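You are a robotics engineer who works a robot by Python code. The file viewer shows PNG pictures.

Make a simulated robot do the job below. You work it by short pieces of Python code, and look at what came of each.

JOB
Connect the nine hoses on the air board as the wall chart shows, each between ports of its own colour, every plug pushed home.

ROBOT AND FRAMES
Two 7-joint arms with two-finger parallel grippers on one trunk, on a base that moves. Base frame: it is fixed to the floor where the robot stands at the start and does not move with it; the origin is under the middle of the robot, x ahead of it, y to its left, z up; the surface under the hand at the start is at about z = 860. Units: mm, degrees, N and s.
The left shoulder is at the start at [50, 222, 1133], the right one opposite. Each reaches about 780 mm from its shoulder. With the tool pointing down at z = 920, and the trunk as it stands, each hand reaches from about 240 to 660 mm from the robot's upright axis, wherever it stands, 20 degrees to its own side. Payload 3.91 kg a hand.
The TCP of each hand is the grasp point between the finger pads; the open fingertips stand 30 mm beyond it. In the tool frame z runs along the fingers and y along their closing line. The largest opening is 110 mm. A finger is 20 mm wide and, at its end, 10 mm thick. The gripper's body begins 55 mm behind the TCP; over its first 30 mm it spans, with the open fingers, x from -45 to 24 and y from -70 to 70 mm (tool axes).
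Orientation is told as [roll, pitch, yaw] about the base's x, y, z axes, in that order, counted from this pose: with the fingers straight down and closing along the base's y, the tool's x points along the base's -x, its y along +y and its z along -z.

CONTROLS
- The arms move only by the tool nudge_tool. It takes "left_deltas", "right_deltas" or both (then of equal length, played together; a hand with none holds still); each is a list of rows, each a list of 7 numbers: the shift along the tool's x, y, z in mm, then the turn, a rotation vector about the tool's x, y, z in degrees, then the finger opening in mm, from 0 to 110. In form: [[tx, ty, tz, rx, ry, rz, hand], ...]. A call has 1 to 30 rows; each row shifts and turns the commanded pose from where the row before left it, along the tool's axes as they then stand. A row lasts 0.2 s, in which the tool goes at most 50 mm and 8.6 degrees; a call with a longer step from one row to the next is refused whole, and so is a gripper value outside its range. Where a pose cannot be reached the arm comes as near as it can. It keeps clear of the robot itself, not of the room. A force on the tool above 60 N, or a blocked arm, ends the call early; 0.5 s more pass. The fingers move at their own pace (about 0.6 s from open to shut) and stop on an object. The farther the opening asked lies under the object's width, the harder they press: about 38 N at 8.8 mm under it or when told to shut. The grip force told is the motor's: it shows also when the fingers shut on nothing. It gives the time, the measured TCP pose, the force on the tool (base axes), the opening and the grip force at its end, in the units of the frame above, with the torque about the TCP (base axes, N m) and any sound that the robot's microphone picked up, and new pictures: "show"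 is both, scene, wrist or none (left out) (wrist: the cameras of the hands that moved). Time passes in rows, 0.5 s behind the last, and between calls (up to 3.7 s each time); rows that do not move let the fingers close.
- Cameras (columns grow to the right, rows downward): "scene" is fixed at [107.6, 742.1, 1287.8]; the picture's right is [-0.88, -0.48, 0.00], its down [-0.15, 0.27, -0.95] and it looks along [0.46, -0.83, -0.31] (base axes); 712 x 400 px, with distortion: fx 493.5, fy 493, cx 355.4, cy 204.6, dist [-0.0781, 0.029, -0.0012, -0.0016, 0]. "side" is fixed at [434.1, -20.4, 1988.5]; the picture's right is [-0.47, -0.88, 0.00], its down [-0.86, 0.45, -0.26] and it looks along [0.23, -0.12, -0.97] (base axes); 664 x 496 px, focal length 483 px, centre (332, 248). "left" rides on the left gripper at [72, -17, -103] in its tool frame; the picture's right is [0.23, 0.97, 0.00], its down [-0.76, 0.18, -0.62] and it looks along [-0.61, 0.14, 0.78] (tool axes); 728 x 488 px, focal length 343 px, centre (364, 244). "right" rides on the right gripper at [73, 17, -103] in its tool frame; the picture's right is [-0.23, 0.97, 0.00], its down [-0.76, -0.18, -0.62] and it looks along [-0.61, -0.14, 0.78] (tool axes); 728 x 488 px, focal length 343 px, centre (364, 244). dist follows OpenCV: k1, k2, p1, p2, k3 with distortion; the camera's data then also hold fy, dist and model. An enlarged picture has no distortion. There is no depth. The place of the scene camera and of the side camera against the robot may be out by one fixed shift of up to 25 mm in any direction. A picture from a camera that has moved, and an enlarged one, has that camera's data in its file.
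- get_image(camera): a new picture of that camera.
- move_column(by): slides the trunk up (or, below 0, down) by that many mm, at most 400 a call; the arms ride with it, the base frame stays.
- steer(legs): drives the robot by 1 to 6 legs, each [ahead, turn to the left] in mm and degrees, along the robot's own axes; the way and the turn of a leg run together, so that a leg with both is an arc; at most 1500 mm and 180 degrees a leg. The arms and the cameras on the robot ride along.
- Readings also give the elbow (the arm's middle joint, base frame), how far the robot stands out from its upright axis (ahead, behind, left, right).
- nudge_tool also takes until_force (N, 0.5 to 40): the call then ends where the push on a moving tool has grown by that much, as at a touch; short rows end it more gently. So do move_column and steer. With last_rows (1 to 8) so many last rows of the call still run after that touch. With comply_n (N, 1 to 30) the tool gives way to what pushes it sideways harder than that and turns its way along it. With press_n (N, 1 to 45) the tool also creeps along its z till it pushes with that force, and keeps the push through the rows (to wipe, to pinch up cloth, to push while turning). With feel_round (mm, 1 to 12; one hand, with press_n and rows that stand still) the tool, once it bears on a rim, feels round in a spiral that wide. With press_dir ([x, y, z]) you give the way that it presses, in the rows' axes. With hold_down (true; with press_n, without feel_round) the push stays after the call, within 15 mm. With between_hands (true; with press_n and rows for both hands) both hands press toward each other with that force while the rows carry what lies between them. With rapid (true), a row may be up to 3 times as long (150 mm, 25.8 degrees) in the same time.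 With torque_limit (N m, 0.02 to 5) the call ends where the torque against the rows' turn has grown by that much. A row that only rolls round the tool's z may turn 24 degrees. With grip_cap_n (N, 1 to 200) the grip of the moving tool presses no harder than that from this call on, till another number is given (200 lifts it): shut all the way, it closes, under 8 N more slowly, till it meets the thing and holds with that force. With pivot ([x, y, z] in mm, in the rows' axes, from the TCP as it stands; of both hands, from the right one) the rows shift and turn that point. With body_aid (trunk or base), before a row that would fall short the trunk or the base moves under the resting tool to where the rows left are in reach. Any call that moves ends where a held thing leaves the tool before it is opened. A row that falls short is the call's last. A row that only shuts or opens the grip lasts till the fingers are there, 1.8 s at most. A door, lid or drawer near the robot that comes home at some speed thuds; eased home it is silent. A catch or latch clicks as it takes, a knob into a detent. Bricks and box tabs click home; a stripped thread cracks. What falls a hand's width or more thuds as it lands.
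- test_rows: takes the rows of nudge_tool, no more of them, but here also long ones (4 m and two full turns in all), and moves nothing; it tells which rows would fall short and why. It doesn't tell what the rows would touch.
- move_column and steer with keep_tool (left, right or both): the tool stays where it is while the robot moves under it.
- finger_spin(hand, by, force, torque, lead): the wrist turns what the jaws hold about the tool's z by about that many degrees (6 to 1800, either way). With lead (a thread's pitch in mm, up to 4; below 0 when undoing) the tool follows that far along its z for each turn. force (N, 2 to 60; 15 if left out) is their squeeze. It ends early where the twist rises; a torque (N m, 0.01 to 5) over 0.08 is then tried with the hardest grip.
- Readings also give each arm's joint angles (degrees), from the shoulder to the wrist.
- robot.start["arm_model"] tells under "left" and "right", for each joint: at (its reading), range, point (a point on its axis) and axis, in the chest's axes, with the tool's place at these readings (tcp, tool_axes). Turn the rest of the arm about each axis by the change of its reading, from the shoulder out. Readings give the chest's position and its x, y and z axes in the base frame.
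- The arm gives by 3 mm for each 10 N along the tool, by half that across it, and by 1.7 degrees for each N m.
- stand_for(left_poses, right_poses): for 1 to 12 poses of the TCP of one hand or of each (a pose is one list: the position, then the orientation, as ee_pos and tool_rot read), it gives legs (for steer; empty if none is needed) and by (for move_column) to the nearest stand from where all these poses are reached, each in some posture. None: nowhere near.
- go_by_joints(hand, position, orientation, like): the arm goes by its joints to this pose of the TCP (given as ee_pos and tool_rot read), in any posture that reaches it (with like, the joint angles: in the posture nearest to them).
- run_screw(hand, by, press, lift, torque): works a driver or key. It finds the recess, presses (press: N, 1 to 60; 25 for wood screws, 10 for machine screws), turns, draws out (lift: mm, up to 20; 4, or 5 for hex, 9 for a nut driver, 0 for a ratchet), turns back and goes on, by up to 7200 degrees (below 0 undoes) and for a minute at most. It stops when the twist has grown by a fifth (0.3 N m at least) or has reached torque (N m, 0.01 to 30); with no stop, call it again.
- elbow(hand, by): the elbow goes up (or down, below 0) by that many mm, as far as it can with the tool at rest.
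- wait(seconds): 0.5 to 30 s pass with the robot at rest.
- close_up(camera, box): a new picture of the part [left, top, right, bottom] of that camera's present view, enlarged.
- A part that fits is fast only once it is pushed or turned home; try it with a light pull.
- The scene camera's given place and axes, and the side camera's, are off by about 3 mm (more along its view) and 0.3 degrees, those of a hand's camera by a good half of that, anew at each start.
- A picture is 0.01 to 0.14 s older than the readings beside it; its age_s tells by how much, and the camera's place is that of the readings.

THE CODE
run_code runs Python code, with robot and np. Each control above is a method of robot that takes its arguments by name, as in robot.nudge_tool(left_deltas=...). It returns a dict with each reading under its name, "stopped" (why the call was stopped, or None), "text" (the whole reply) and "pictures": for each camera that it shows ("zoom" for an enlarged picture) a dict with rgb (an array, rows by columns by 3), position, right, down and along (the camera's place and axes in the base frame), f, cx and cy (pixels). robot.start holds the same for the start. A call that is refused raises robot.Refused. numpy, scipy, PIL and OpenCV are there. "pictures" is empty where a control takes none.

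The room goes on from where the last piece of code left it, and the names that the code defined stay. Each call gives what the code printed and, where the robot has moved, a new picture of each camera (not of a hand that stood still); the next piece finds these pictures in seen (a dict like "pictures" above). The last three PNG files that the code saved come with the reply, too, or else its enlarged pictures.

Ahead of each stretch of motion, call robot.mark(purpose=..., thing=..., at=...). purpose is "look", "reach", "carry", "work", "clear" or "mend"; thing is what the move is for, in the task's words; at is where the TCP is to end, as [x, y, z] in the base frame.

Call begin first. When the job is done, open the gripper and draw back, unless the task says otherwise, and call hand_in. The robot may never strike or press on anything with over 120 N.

Request:
begin()

```text
The code runs in /workdir/runs/start0.
time_s: 0.0
left_ee_pos: [272.8, 60.6, 1147.9]
left_tool_rot: [0.1, -0.1, 0.0]
left_wrist_force: [0.3, -0.5, -0.1]
left_wrist_torque: [-0.01, -0.03, 0.0]
left_finger_gap: 110.2
left_finger_force: 0.1
left_joint angles: [104.6, 21.8, -60.5, 116.4, -60.1, 113.4, -75.5]
left_elbow: [321.2, 313.5, 1214.5]
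right_ee_pos: [342.2, -215.5, 1192.2]
right_tool_rot: [0.0, -0.1, -0.1]
right_wrist_force: [1.0, 0.5, -0.6]
right_wrist_torque: [-0.01, -0.01, 0.01]
right_finger_gap: 109.9
right_finger_force: 0.0
right_joint angles: [-17.7, 137.5, 48.1, 106.3, 138.8, -93.9, 46.0]
right_elbow: [131.1, -412.4, 1347.8]
trunk travel left (down, up): [-375.0, 107.0]
robot x, y, heading: [5.2, -0.9, -0.1]
stands out: [389.0, 293.0, 383.0, 486.0]
chest position: [-0.8, -0.4, 1134.0]
chest axes: [[1.0, 0.0, 0.0], [0.0, 1.0, 0.0], [0.0, 0.0, 1.0]]
at 0 s; pictures: scene, right, left, side
```

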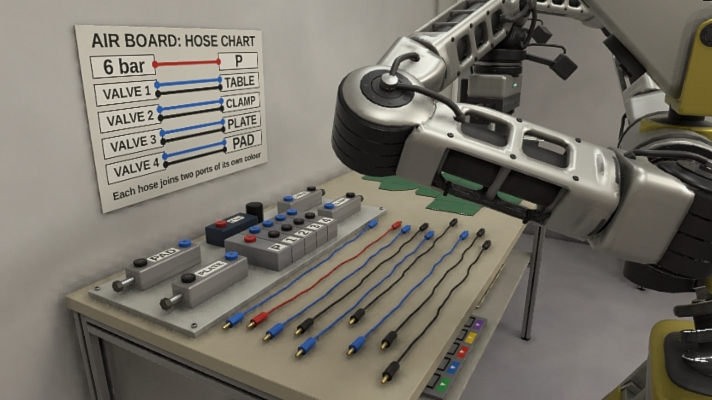

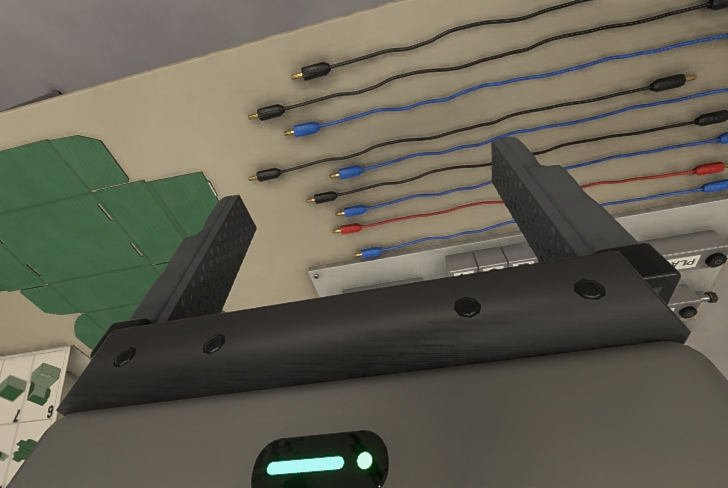

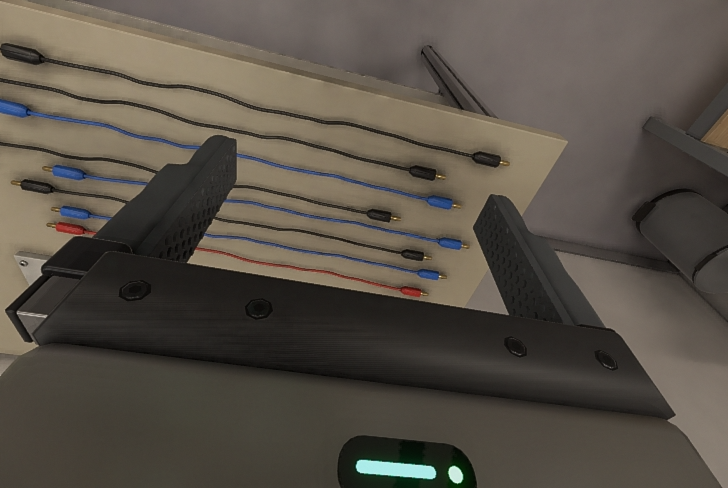

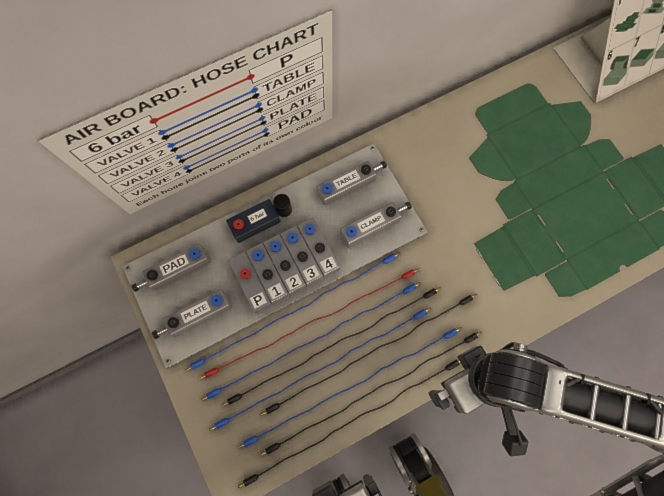

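```python
import json
print(robot.start.keys())
for k,v in robot.start.items():
    if k not in('pictures','text'): print(k, v)
for c,p in robot.start['pictures'].items():
    print(c,{k:(v if k!='rgb' else v.shape) for k,v in p.items()})
from PIL import Image
def cu(cam,box,name):
    r=robot.close_up(camera=cam,box=box)
    p=r['pictures']['zoom']
    Image.fromarray(p['rgb']).save(name)
    print({k:(v if k!='rgb' else v.shape) for k,v in p.items()})
    return p
z1=cu('side',[110,130,440,380],'a.png')
z2=cu('scene',[60,10,300,220],'b.png')
z3=cu('scene',[70,170,400,350],'c.png')
```

```text
dict_keys(['stopped', 'text', 'time_s', 'left_ee_pos', 'left_tool_rot', 'left_wrist_force', 'left_wrist_torque', 'left_finger_gap', 'left_finger_force', 'left_joint angles', 'left_elbow', 'right_ee_pos', 'right_tool_rot', 'right_wrist_force', 'right_wrist_torque', 'right_finger_gap', 'right_finger_force', 'right_joint angles', 'right_elbow', 'trunk travel left (down, up)', 'robot x, y, heading', 'stands out', 'chest position', 'chest axes', 'pictures', 'arm_model'])
stopped None
time_s 0.0
left_ee_pos [272.8, 60.6, 1147.9]
left_tool_rot [0.1, -0.1, 0.0]
left_wrist_force [0.3, -0.5, -0.1]
left_wrist_torque [-0.01, -0.03, 0.0]
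left_finger_gap 110.2
left_finger_force 0.1
left_joint angles [104.6, 21.8, -60.5, 116.4, -60.1, 113.4, -75.5]
left_elbow [321.2, 313.5, 1214.5]
right_ee_pos [342.2, -215.5, 1192.2]
right_tool_rot [0.0, -0.1, -0.1]
right_wrist_force [1.0, 0.5, -0.6]
right_wrist_torque [-0.01, -0.01, 0.01]
right_finger_gap 109.9
right_finger_force 0.0
right_joint angles [-17.7, 137.5, 48.1, 106.3, 138.8, -93.9, 46.0]
right_elbow [131.1, -412.4, 1347.8]
trunk travel left (down, up) [-375.0, 107.0]
robot x, y, heading [5.2, -0.9, -0.1]
stands out [389.0, 293.0, 383.0, 486.0]
chest position [-0.8, -0.4, 1134.0]
chest axes [[1.0, 0.0, 0.0], [0.0, 1.0, 0.0], [0.0, 0.0, 1.0]]
arm_model {'left': {'at': [104.6, 21.85, -60.46, 116.36, -60.09, 113.36, -75.51], 'range': [[-66.0, 170.0], [-23.0, 147.0], [-147.0, 147.0], [2.0, 144.0], [-164.0, 164.0], [-115.0, 115.0], [-172.0, 172.0]], 'point': [[50.0, 157.8, 0.0], [50.0, 222.2, 0.0], [130.2, 255.5, 20.9], [321.1, 316.8, 80.8], [317.7, 234.4, 126.5], [272.8, 60.4, 204.2], [272.8, 60.3, 149.2]], 'axis': [[0.0, -1.0, 0.0], [-0.2521, 0.0, 0.9677], [-0.8982, -0.3721, -0.234], [0.3968, -0.4576, -0.7957], [0.2294, 0.8888, -0.3967], [0.9683, -0.2499, -0.0001], [0.0001, 0.0001, 1.0]], 'slides': [False, False, False, False, False, False, False], 'tcp': [272.8, 60.3, 14.2], 'tool_axes': [[-1.0, -0.0003, 0.0001], [-0.0003, 1.0, -0.0001], [-0.0001, -0.0001, -1.0]]}, 'right': {'at': [-17.69, 137.45, 48.14, 106.33, 138.84, -93.88, 46.01], 'range': [[-66.0, 170.0], [-23.0, 147.0], [-147.0, 147.0], [2.0, 144.0], [-164.0, 164.0], [-115.0, 115.0], [-172.0, 172.0]], 'point': [[50.0, -157.8, 0.0], [50.0, -222.2, 0.0], [70.0, -282.6, 62.7], [132.4, -412.5, 214.4], [205.1, -356.4, 235.7], [341.0, -216.0, 249.2], [341.1, -216.0, 194.2]], 'axis': [[0.0, -1.0, 0.0], [-0.9527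, 0.0, 0.3039], [0.2239, -0.6762, 0.7019], [-0.5724, 0.4916, 0.6563], [0.6941, 0.7167, 0.0684], [0.7183, -0.6957, 0.0005], [0.0009, 0.0002, -1.0]], 'slides': [False, False, False, False, False, False, False], 'tcp': [341.2, -216.0, 59.2], 'tool_axes': [[-1.0, 0.0016, -0.0009], [0.0016, 1.0, 0.0002], [0.0009, 0.0002, -1.0]]}}
scene {'position': array([ 107.6,  742.1, 1287.8]), 'right': array([-0.8767, -0.4811,  0.    ]), 'down': array([-0.147 ,  0.2679, -0.9521]), 'along': array([ 0.4581, -0.8347, -0.3056]), 'f': 493.5, 'cx': 355.4, 'cy': 204.6, 'fy': 493.0, 'dist': array([-0.0781,  0.029 , -0.0012, -0.0016,  0.    ]), 'model': 'radial', 'age_s': 0.094, 'rgb': (400, 712, 3)}
right {'position': array([ 267.6, -200. , 1296. ]), 'right': array([0.2289, 0.9735, 0.0016]), 'down': array([ 0.7612, -0.18  ,  0.623 ]), 'along': array([ 0.6068, -0.1414, -0.7822]), 'f': 342.7, 'cx': 364.0, 'cy': 244.0, 'age_s': 0.089, 'rgb': (488, 728, 3)}
left {'position': array([ 200.3,   44. , 1250.2]), 'right': array([-2.259e-01,  9.742e-01, -1.000e-04]), 'down': array([0.7625, 0.1769, 0.6223]), 'along': array([ 0.6063,  0.1406, -0.7827]), 'f': 342.7, 'cx': 364.0, 'cy': 244.0, 'age_s': 0.089, 'rgb': (488, 728, 3)}
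side {'position': array([ 434.1,  -20.4, 1988.5]), 'right': array([-0.4663, -0.8846,  0.    ]), 'down': array([-0.8551,  0.4508, -0.256 ]), 'along': array([ 0.2265, -0.1194, -0.9667]), 'f': 482.7, 'cx': 332.0, 'cy': 248.0, 'age_s': 0.093, 'rgb': (496, 664, 3)}
{'position': array([ 434.1,  -20.4, 1988.5]), 'right': array([-0.4663, -0.8846,  0.    ]), 'down': array([-0.8551,  0.4508, -0.256 ]), 'along': array([ 0.2265, -0.1194, -0.9667]), 'f': 957.7, 'cx': 445.1, 'cy': 234.1, 'age_s': 0.093, 'rgb': (496, 664, 3)}
{'position': array([ 107.6,  742.1, 1287.8]), 'right': array([-0.8767, -0.4811,  0.    ]), 'down': array([-0.147 ,  0.2679, -0.9521]), 'along': array([ 0.4581, -0.8347, -0.3056]), 'f': 905.6, 'cx': 686.2, 'cy': 368.2, 'age_s': 0.094, 'rgb': (398, 712, 3)}
{'position': array([ 107.6,  742.1, 1287.8]), 'right': array([-0.8767, -0.4811,  0.    ]), 'down': array([-0.147 ,  0.2679, -0.9521]), 'along': array([ 0.4581, -0.8347, -0.3056]), 'f': 1038.7, 'cx': 617.1, 'cy': 78.0, 'age_s': 0.094, 'rgb': (398, 712, 3)}
at 0 s; pictures: a.png, b.png, c.png
```

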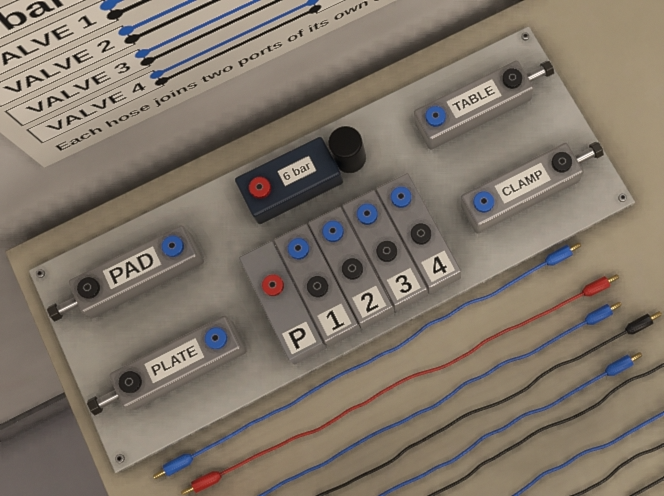

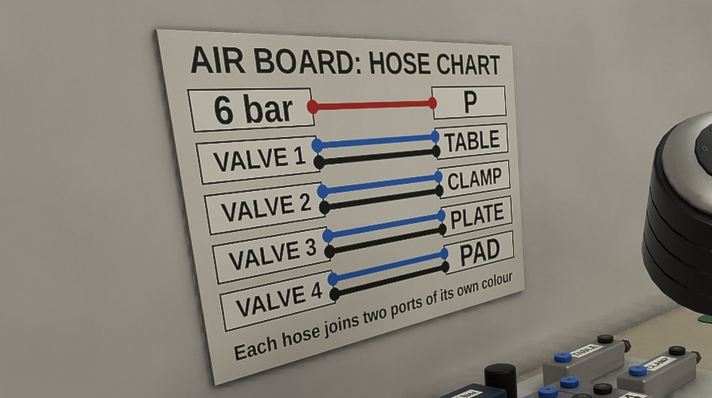

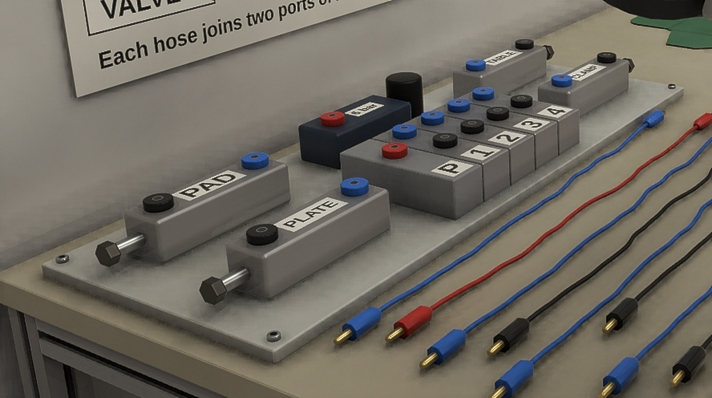

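```python
def cu(cam,box,name=None,up=1):
    r=robot.close_up(camera=cam,box=box)
    p=r['pictures']['zoom']
    if name:
        im=Image.fromarray(p['rgb'])
        if up!=1: im=im.resize((int(im.width*up),int(im.height*up)),Image.LANCZOS)
        im.save(name)
    return p
zA=cu('side',[215,180,345,310],'a.png',1.5)
zB=cu('side',[120,230,250,360],'b.png',1.5)
zC=cu('side',[300,140,430,270],'c.png',1.5)
for z in (zA,zB,zC): print(z['rgb'].shape,z['f'],z['cx'],z['cy'])
```

```text
(496, 664, 3) 1841.8 530.4 259.4
(496, 664, 3) 1841.8 892.9 68.7
(496, 664, 3) 1841.8 206.1 412.1
at 0 s; pictures: a.png, b.png, c.png
```

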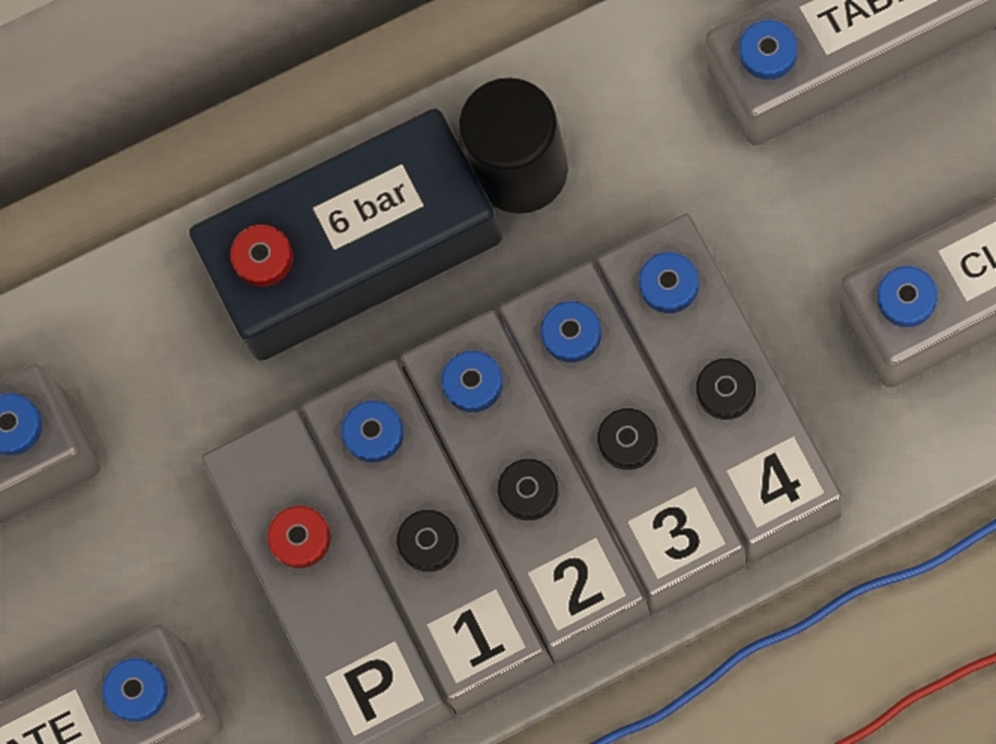

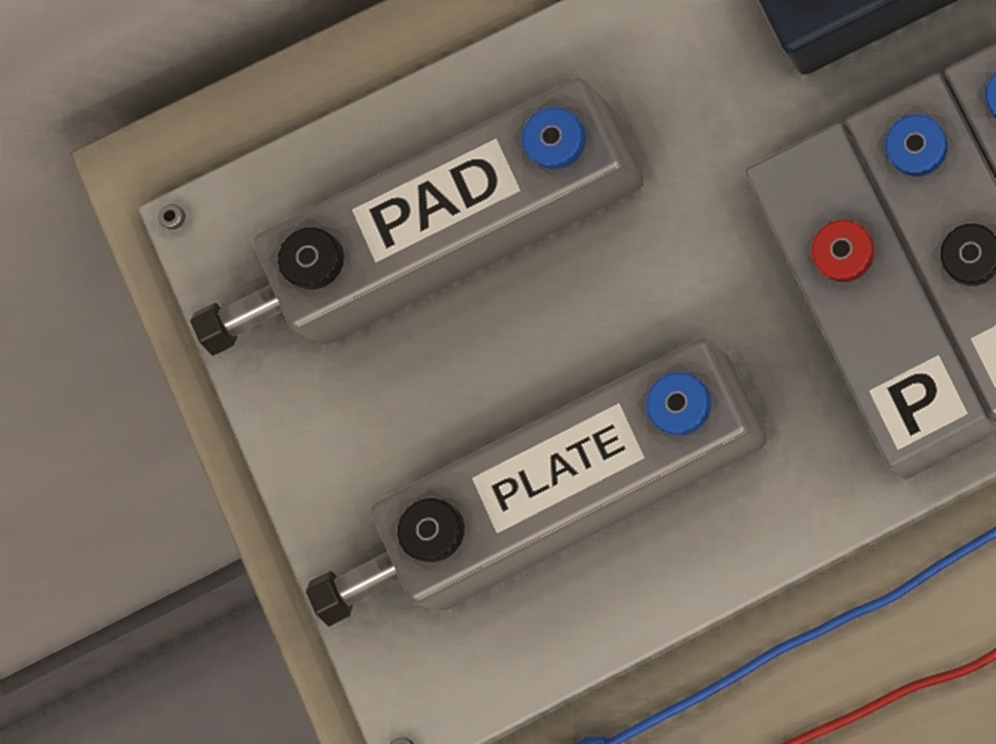

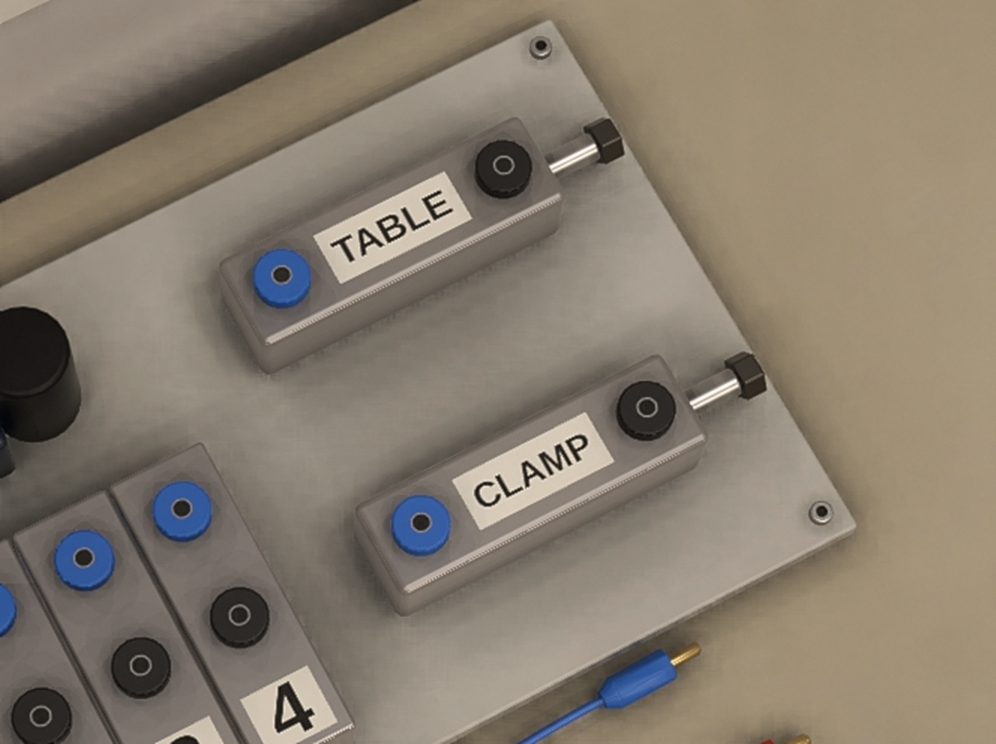

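```python
sA=cu('scene',[100,225,260,315],'a.png',1.5)
sB=cu('scene',[205,180,365,270],'b.png',1.5)
sC=cu('scene',[210,300,420,400],'c.png',1.5)
for z in (sA,sB,sC): print(z['rgb'].shape,z['f'],z['cx'],z['cy'])
```

```text
(398, 712, 3) 2118.5 1120.8 -88.1
(398, 712, 3) 2162.7 666.6 108.2
(398, 712, 3) 1645.6 492.8 -293.5
at 0 s; pictures: a.png, b.png, c.png
```

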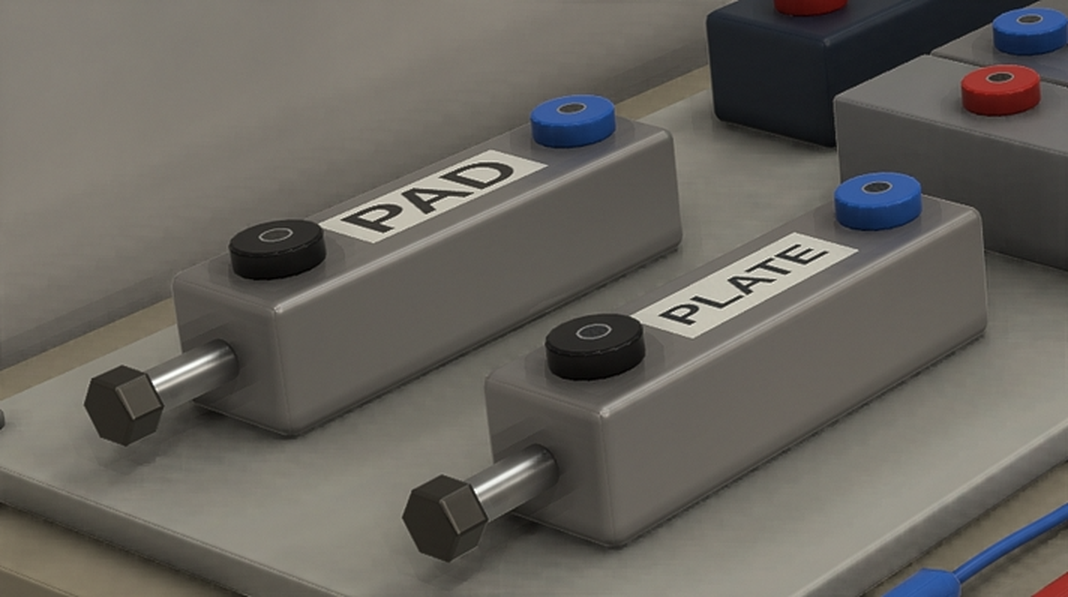

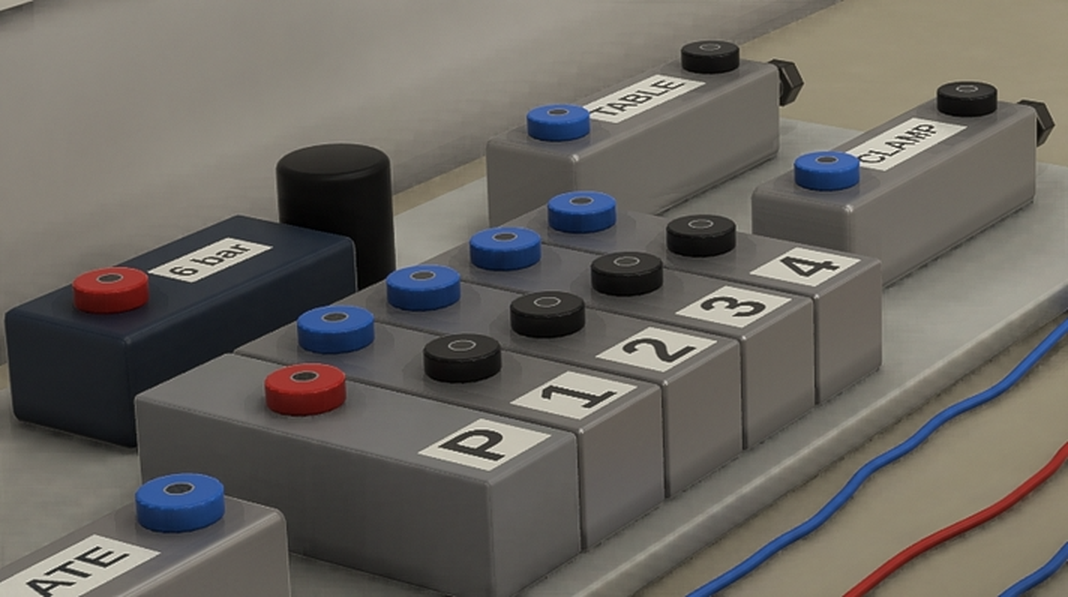

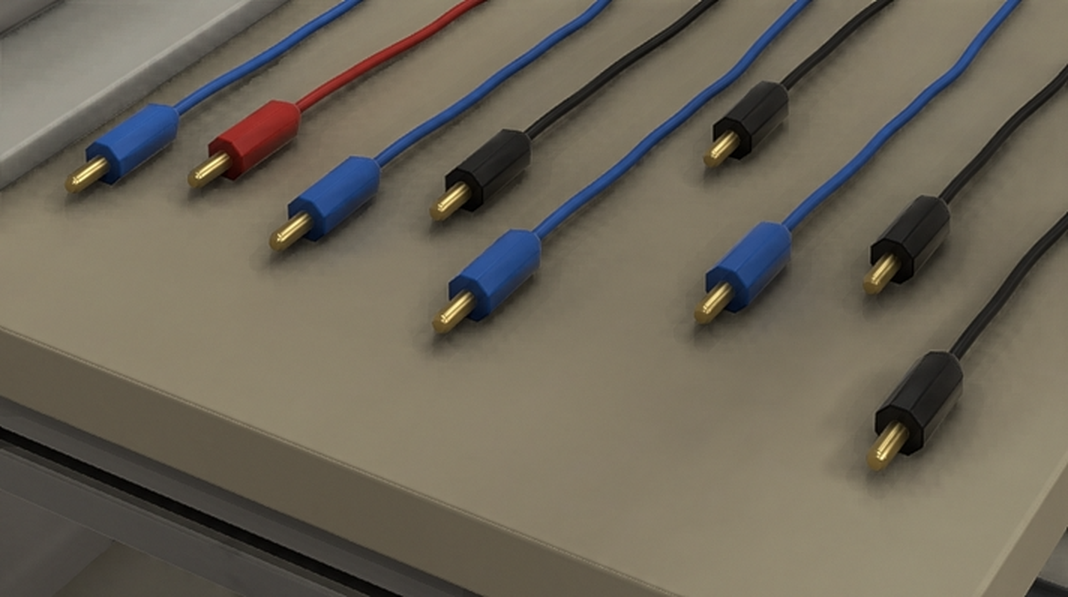

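```python
np.set_printoptions(precision=1,suppress=True,linewidth=160)
def ray(p,u,v,up=1):
    u=u/up; v=v/up
    d=p['along']+p['right']*(u-p['cx'])/p['f']+p['down']*(v-p['cy'])/p['f']
    return np.array(p['position'],float),d/np.linalg.norm(d)
def tri(rs):
    A=np.zeros((3,3));b=np.zeros(3)
    for o,d in rs:
        M=np.eye(3)-np.outer(d,d);A+=M;b+=M@o
    x=np.linalg.solve(A,b)
    return x,[round(float(np.linalg.norm(np.cross(x-o,d))),2) for o,d in rs]
def onz(r,z):
    o,d=r; return o+d*(z-o[2])/d[2]
def proj(p,X):
    d=np.array(X,float)-p['position']
    return np.array([p['cx']+p['f']*d@p['right']/(d@p['along']),p['cy']+p['f']*d@p['down']/(d@p['along'])])
obs={
'6bar':((zA,259.5,253),(sB,109,278)),
'P':((zA,297.5,535),(sB,303,377)),
'1b':((zA,371,429),(sB,334,317)),
'2b':((zA,471,379),(sB,422,276)),
'3b':((zA,570,329),(sB,504,237)),
'4b':((zA,668,279.5),(sB,581,201)),
'1k':((zA,426,538.5),(sB,461,345)),
'2k':((zA,526.5,487),(sB,547,302)),
'3k':((zA,626.5,436),(sB,626,262)),
'4k':((zA,725.5,386),(sB,701,225)),
'PADb':((zB,551,135),(sA,571,108)),
'PADk':((zB,307,256.5),(sA,275,235)),
'PLATEb':((zB,676,402),(sA,877,187)),
'PLATEk':((zB,427.5,528),(sA,593,331)),
'TABLEb':((zC,281.5,275),(sB,558,114)),
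'TABLEk':((zC,502.5,165),(sB,710,48)),
'CLAMPb':((zC,420.5,522.5),(sB,826,161)),
'CLAMPk':((zC,646.5,407),(sB,967,90)),
}
port0={}
for k,o in obs.items():
    x,e=tri([ray(p,u,v,1.5) for p,u,v in o]); port0[k]=x; print(k,x,e)
pL=cu('side',[170,350,310,490],'a.png',1.5)
pR=cu('side',[365,240,505,380],'b.png',1.5)
sR=cu('scene',[355,195,515,285],'c.png',1.5)
```

```text
6bar [833.7  14.1 931.1] [1.9, 1.9]
P [722.5  49.8 930.3] [2.16, 2.16]
1b [747.4   5.9 930.5] [2.01, 2.01]
2b [747.5 -38.  930.3] [2.05, 2.05]
3b [747.7 -82.  930.3] [2.07, 2.07]
4b [ 747.8 -126.1  930.2] [2.01, 2.01]
1k [697.7   5.9 930.4] [2.04, 2.04]
2k [697.8 -38.1 930.2] [1.91, 1.91]
3k [698.1 -82.2 929.9] [2.02, 2.02]
4k [ 698.  -126.2  929.6] [1.97, 1.97]
PADb [816.8 131.5 931.2] [1.7, 1.7]
PADk [816.1 235.3 931.5] [1.65, 1.65]
PLATEb [697.2 131.5 930.8] [1.82, 1.82]
PLATEk [697.2 235.1 930.9] [1.8, 1.8]
TABLEb [ 817.8 -208.1  929.6] [1.82, 1.82]
TABLEk [ 818.1 -311.8  929.9] [1.68, 1.68]
CLAMPb [ 698.4 -208.1  929.4] [2.14, 2.14]
CLAMPk [ 698.7 -312.4  929.1] [2.0, 2.0]
at 0 s; pictures: a.png, b.png, c.png
```

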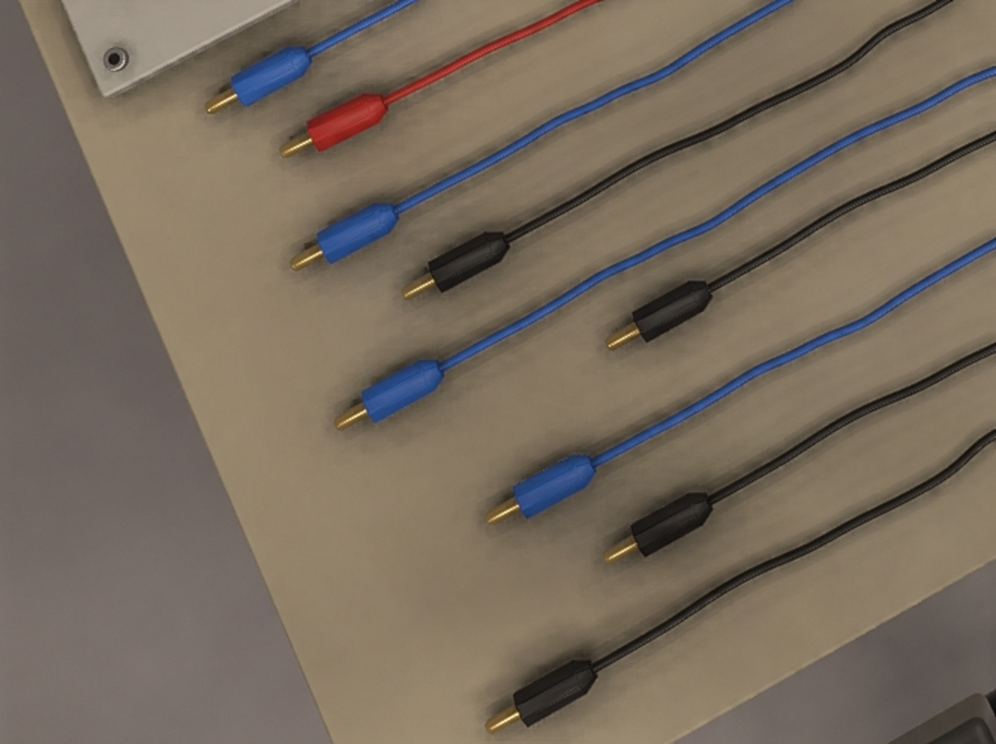

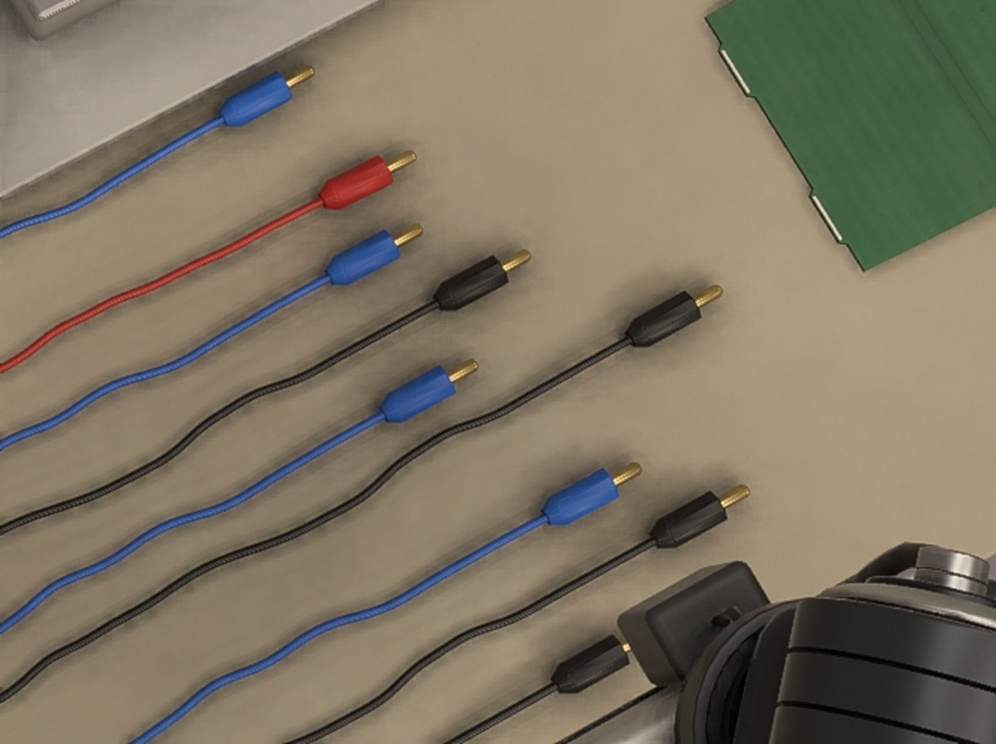

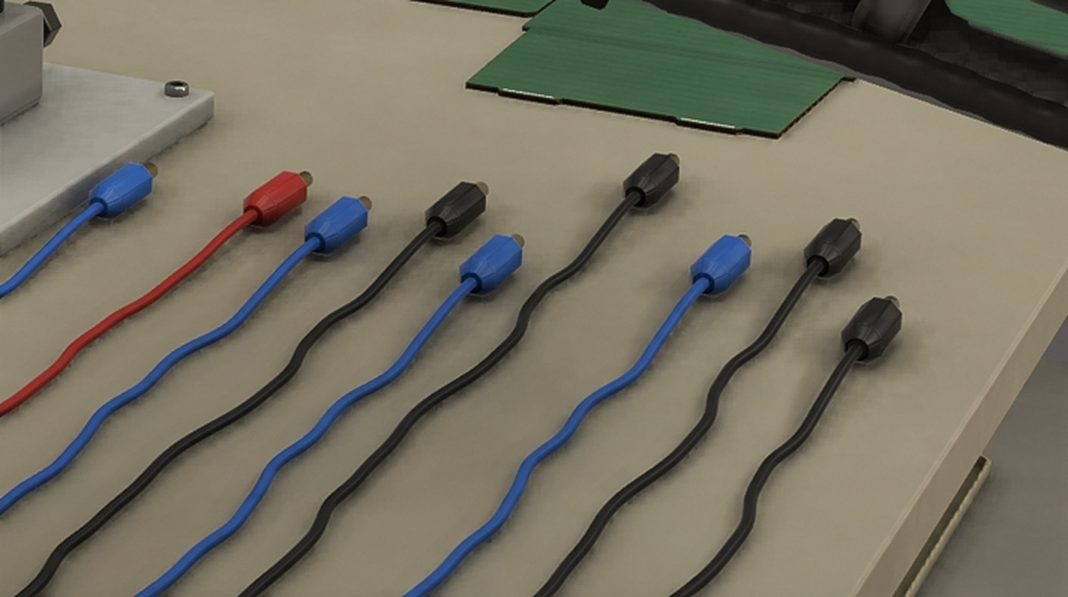

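```python
hR=cu('right',[230,50,410,270],'a.png',1.5)
hL=cu('left',[350,130,530,310],'b.png',1.5)
hL2=cu('left',[0,30,180,250],'c.png',1.5)
for z in (hR,hL,hL2): print(z['rgb'].shape,z['f'],z['cx'],z['cy'],z['position'])
```

```text
(488, 728, 3) 760.1 461.6 430.3 [ 267.6 -200.  1296. ]
(488, 728, 3) 929.0 158.0 309.1 [ 200.3   44.  1250.2]
(488, 728, 3) 760.1 807.4 474.7 [ 200.3   44.  1250.2]
at 0 s; pictures: a.png, b.png, c.png
```

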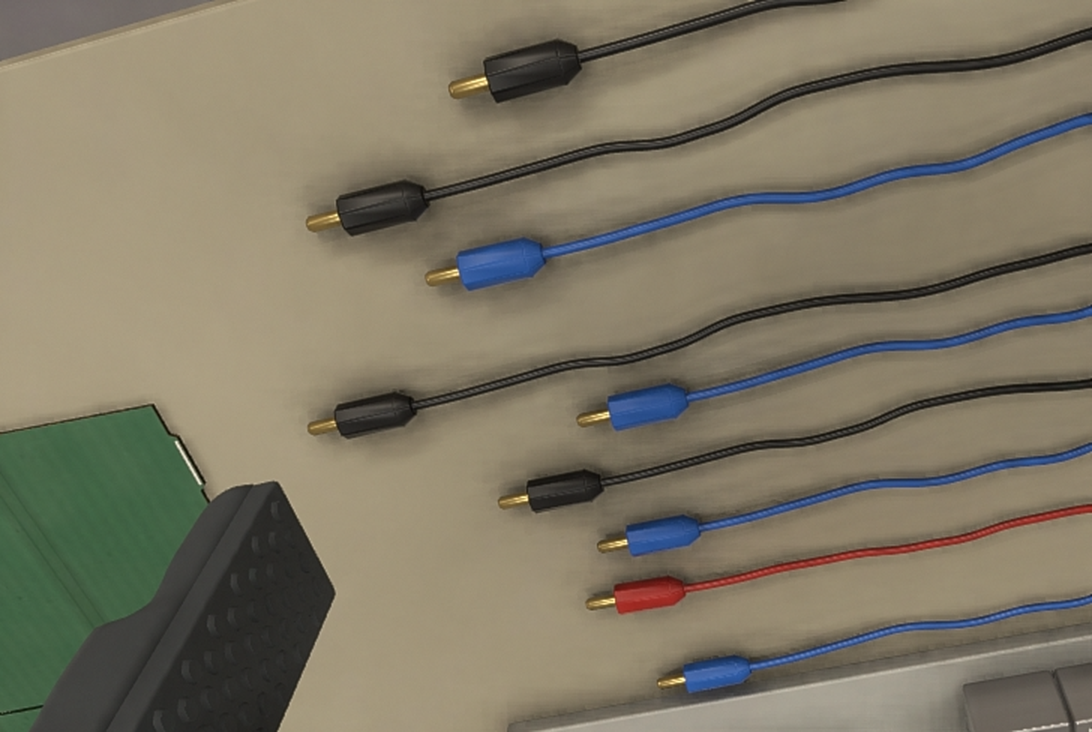

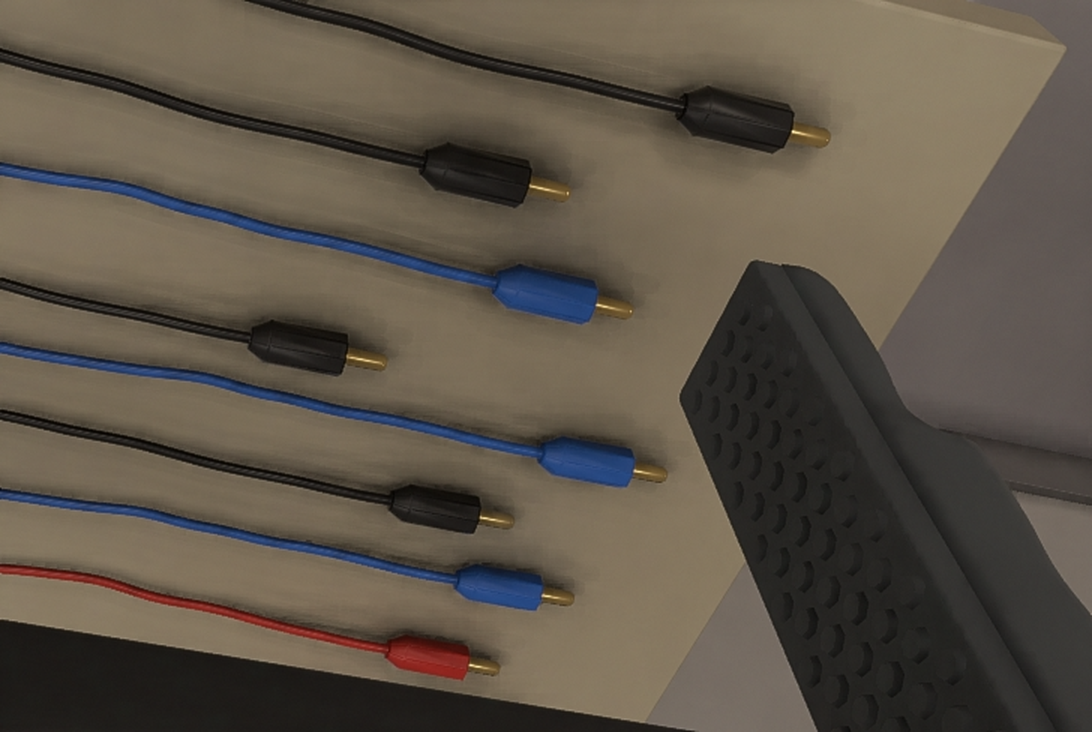

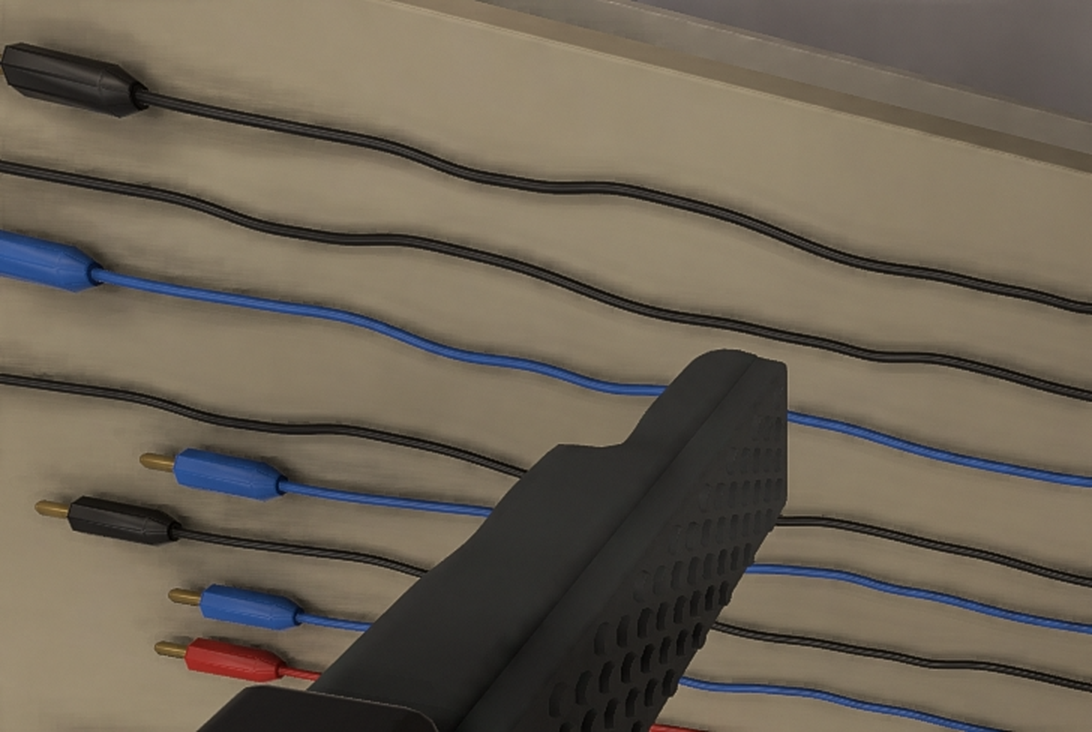

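```python
from scipy.optimize import least_squares
from scipy.spatial.transform import Rotation as Rot
O=[] # (name, cam, pic, u,v)
def add(name,cam,p,u,v,up=1.5): O.append((name,cam,p,u/up,v/up))
for k,o in obs.items():
    add(k,'side',*o[0]); add(k,'scene',*o[1])
Lt=[(207,108),(281,153),(291,265),(404,294),(336,425),(608,344),(487,519),(605,557),(487,727)]
Lr=[(309,58),(386,102),(397,212),(508,241),(441,369),(711,290),(595,464),(711,503),(595,671)]
sLt=[(69,188),(191,183),(273,246),(434,217),(436,330),(707,164),(698,320),(867,290),(872,466)]
sLr=[(177,112),(298,108),(377,163),(528,138),(537,236),(785,88),(787,227),(945,201),(956,357)]
hLt=[None,(499,669),(574,598),(515,521),(667,475),(387,363),(633,312),(569,193),(830,139)]
hLr=[None,(387,650),(457,579),(391,499),(541,455),(251,338),(496,283),(423,162),(682,105)]
Rt=[(314,70),(415,154),(423,228),(529,255),(478,364),(721,289),(640,467),(749,489),None]
Rr=[(222,120),(322,202),(328,277),(437,303),(383,414),(629,340),(545,516),(654,541),(555,686)]
sRr=[(98,207),(252,214),(314,243),(434,227),(470,284),(633,198),(702,283),(817,267),(856,351)]
hRt=[(657,684),(586,604),(597,547),(498,502),(576,420),(308,429),(425,279),(306,225),(449,91)]
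hRr=[(749,667),(684,589),(700,528),(602,483),(688,398),(414,405),(543,253),(426,195),(579,56)]
h2t=[None,(155,648),(168,595),(35,507),(139,460),None,None,None,None]
h2r=[None,(281,670),(299,618),(175,532),(283,486),None,(97,274),None,(142,97)]
for i in range(9):
    for nm,cam,p,l in (('Lt','side',pL,Lt),('Lr','side',pL,Lr),('Lt','scene',sC,sLt),('Lr','scene',sC,sLr),('Lt','left',hL,hLt),('Lr','left',hL,hLr),
       ('Rt','side',pR,Rt),('Rr','side',pR,Rr),('Rr','scene',sR,sRr),('Rt','right',hR,hRt),('Rr','right',hR,hRr),('Rt','left',hL2,h2t),('Rr','left',hL2,h2r)):
        if l[i] is not None: add(nm+str(i+1),cam,p,*l[i])
names=sorted(set(o[0] for o in O))
cams=['side','scene','left','right']
def solve():
    X0=[]
    for n in names:
        rs=[ray(p,u,v) for m,c,p,u,v in O if m==n]
        X0.append(tri(rs)[0] if len(rs)>1 else onz(rs[0],880))
    x0=np.r_[np.zeros(3+24),np.ravel(X0)]
    def res(x):
        sh=x[:3]; cp=x[3:27].reshape(4,6); X=x[27:].reshape(-1,3); r=[]
        Rs=[Rot.from_rotvec(np.radians(cp[i,3:])).as_matrix() for i in range(4)]
        for n,c,p,u,v in O:
            i=cams.index(c); pos=p['position']+cp[i,:3]+(sh if i<2 else 0)
            d=Rs[i].T@(X[names.index(n)]-pos)
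            uv=np.array([p['cx']+p['f']*(d@p['right'])/(d@p['along']),p['cy']+p['f']*(d@p['down'])/(d@p['along'])])
            r+=list((uv-[u,v])/1.0)
        r+=list(sh/15)
        for i in range(4):
            s=1 if i<2 else .55
            r+=list(cp[i,:3]/(2.5*s))+list(cp[i,3:]/(0.25*s))
        zs=[X[j,2] for j,n in enumerate(names) if n[:2] in('Lt','Lr','Rt','Rr')]
        r+=list((np.array(zs)-np.mean(zs))/0.7)
        zs=[X[j,2] for j,n in enumerate(names) if n in obs]
        r+=list((np.array(zs)-np.mean(zs))/0.4)
        return np.array(r)
    s=least_squares(res,x0)
    return s
s=solve()
print(s.cost,len(s.fun),s.x[:3]);print(np.round(s.x[3:27].reshape(4,6),2).tolist())
PT=dict(zip(names,s.x[27:].reshape(-1,3)))
for n in names: print(n,PT[n])
C=np.linalg.inv(s.jac.T@s.jac); print(np.sqrt(np.diag(C))[:33])
```

```text
50.60457954448407 365 [ 10.   -2.4 -10.1]
[[0.7, -1.97, -1.55, 0.05, -0.11, -0.11], [-0.42, 1.91, 1.27, -0.1, 0.28, -0.1], [0.18, -0.89, 0.34, 0.1, -0.1, 0.04], [-0.27, 0.91, -0.25, 0.03, 0.06, 0.04]]
1b [759.    0.8 918.3]
1k [709.    0.9 918.4]
2b [758.8 -43.2 918.3]
2k [708.9 -43.2 918.3]
3b [758.8 -87.2 918.4]
3k [709.  -87.2 918.3]
4b [ 758.8 -131.3  918.4]
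4k [ 708.7 -131.2  918.2]
6bar [845.7   8.7 918.4]
CLAMPb [ 708.8 -213.   918.3]
CLAMPk [ 708.7 -317.2  918.3]
Lr1 [609.3 213.3 866.2]
Lr2 [577.5 192.1 866.1]
Lr3 [535.  206.6 866.2]
Lr4 [502.9 170.8 865.8]
Lr5 [470.5 216.  866.4]
Lr6 [446.2 105.1 866.4]
Lr7 [408.  176.5 866.6]
Lr8 [372.8 141.1 866.6]
Lr9 [338.6 209.5 866.5]
Lt1 [610.8 260.6 864.7]
Lt2 [579.9 240.4 864.6]
Lt3 [536.5 254.9 864.5]
Lt4 [504.4 218.9 864.3]
Lt5 [471.3 264.5 864.2]
Lt6 [447.6 152.8 864.2]
Lt7 [409.9 225.1 864.3]
Lt8 [374.6 189.  864.1]
Lt9 [339.9 258.  864.4]
P [734.   44.9 918.2]
PADb [829.1 126.4 918.3]
PADk [828.9 230.6 918.3]
PLATEb [709.1 126.6 918.4]
PLATEk [709.4 230.5 918.2]
Rr1 [ 619.5 -251.9  865.4]
Rr2 [ 566.5 -272.2  865.5]
Rr3 [ 536.  -257.8  865.2]
Rr4 [ 504.1 -294.   865.2]
Rr5 [ 473.3 -248.6  865.1]
Rr6 [ 451.  -359.4  865.1]
Rr7 [ 403.1 -287.9  865.1]
Rr8 [ 372.6 -323.4  865.1]
Rr9 [ 341.2 -255.1  865. ]
Rt1 [ 620.  -299.   865.4]
Rt2 [ 565.4 -319.4  865.3]
Rt3 [ 535.3 -305.5  865.5]
Rt4 [ 503.  -340.9  865.6]
Rt5 [ 472.7 -296.2  865.7]
Rt6 [ 451.  -406.7  865.3]
Rt7 [ 402.  -335.   865.3]
Rt8 [ 372.4 -370.9  865.4]
Rt9 [ 341.4 -302.5  865.3]
TABLEb [ 828.5 -213.3  918.2]
TABLEk [ 828.6 -317.1  918.3]
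[2.7 3.2 2.5 2.2 2.3 2.1 0.1 0.1 0.1 2.2 2.3 2.1 0.  0.1 0.1 1.1 1.2 1.1 0.1 0.1 0.1 1.1 1.2 1.1 0.1 0.1 0.1 2.3 1.5 1.8 2.1 1.5 1.8]
at 0 s; pictures: none, as the robot has not moved
```

```python
a=cu('scene',[400,150,712,400],'a.png',1.5)
b=cu('scene',[420,0,640,140],'b.png',1.5)
c=cu('side',[290,330,560,496],'c.png',1.5)
def Rtool(rpy):
    return Rot.from_euler('xyz',rpy,degrees=True).as_matrix()@np.diag([-1,1,-1.])
def rpy_of(R):
    return Rot.from_matrix(R@np.diag([-1,1,-1.])).as_euler('xyz',degrees=True)
for pose in ([830,9,950,0,-45,0],[815,230,950,0,-45,0],[695,230,950,0,-45,0]):
    print(Rtool(pose[3:])[:,2].round(2).tolist())
    r=robot.stand_for(left_poses=[pose]); print(r['text'])
```

```text
[0.71, 0.0, -0.71]
legs: [[0.0, -60.0]]
by: 0.0
[0.71, 0.0, -0.71]
legs: [[0.0, -90.0], [-75.0, 0.0], [0.0, 30.0]]
by: 0.0
[0.71, 0.0, -0.71]
legs: [[0.0, -15.0]]
by: 0.0
at 0 s; pictures: scene, side, a.png, b.png, c.png
```

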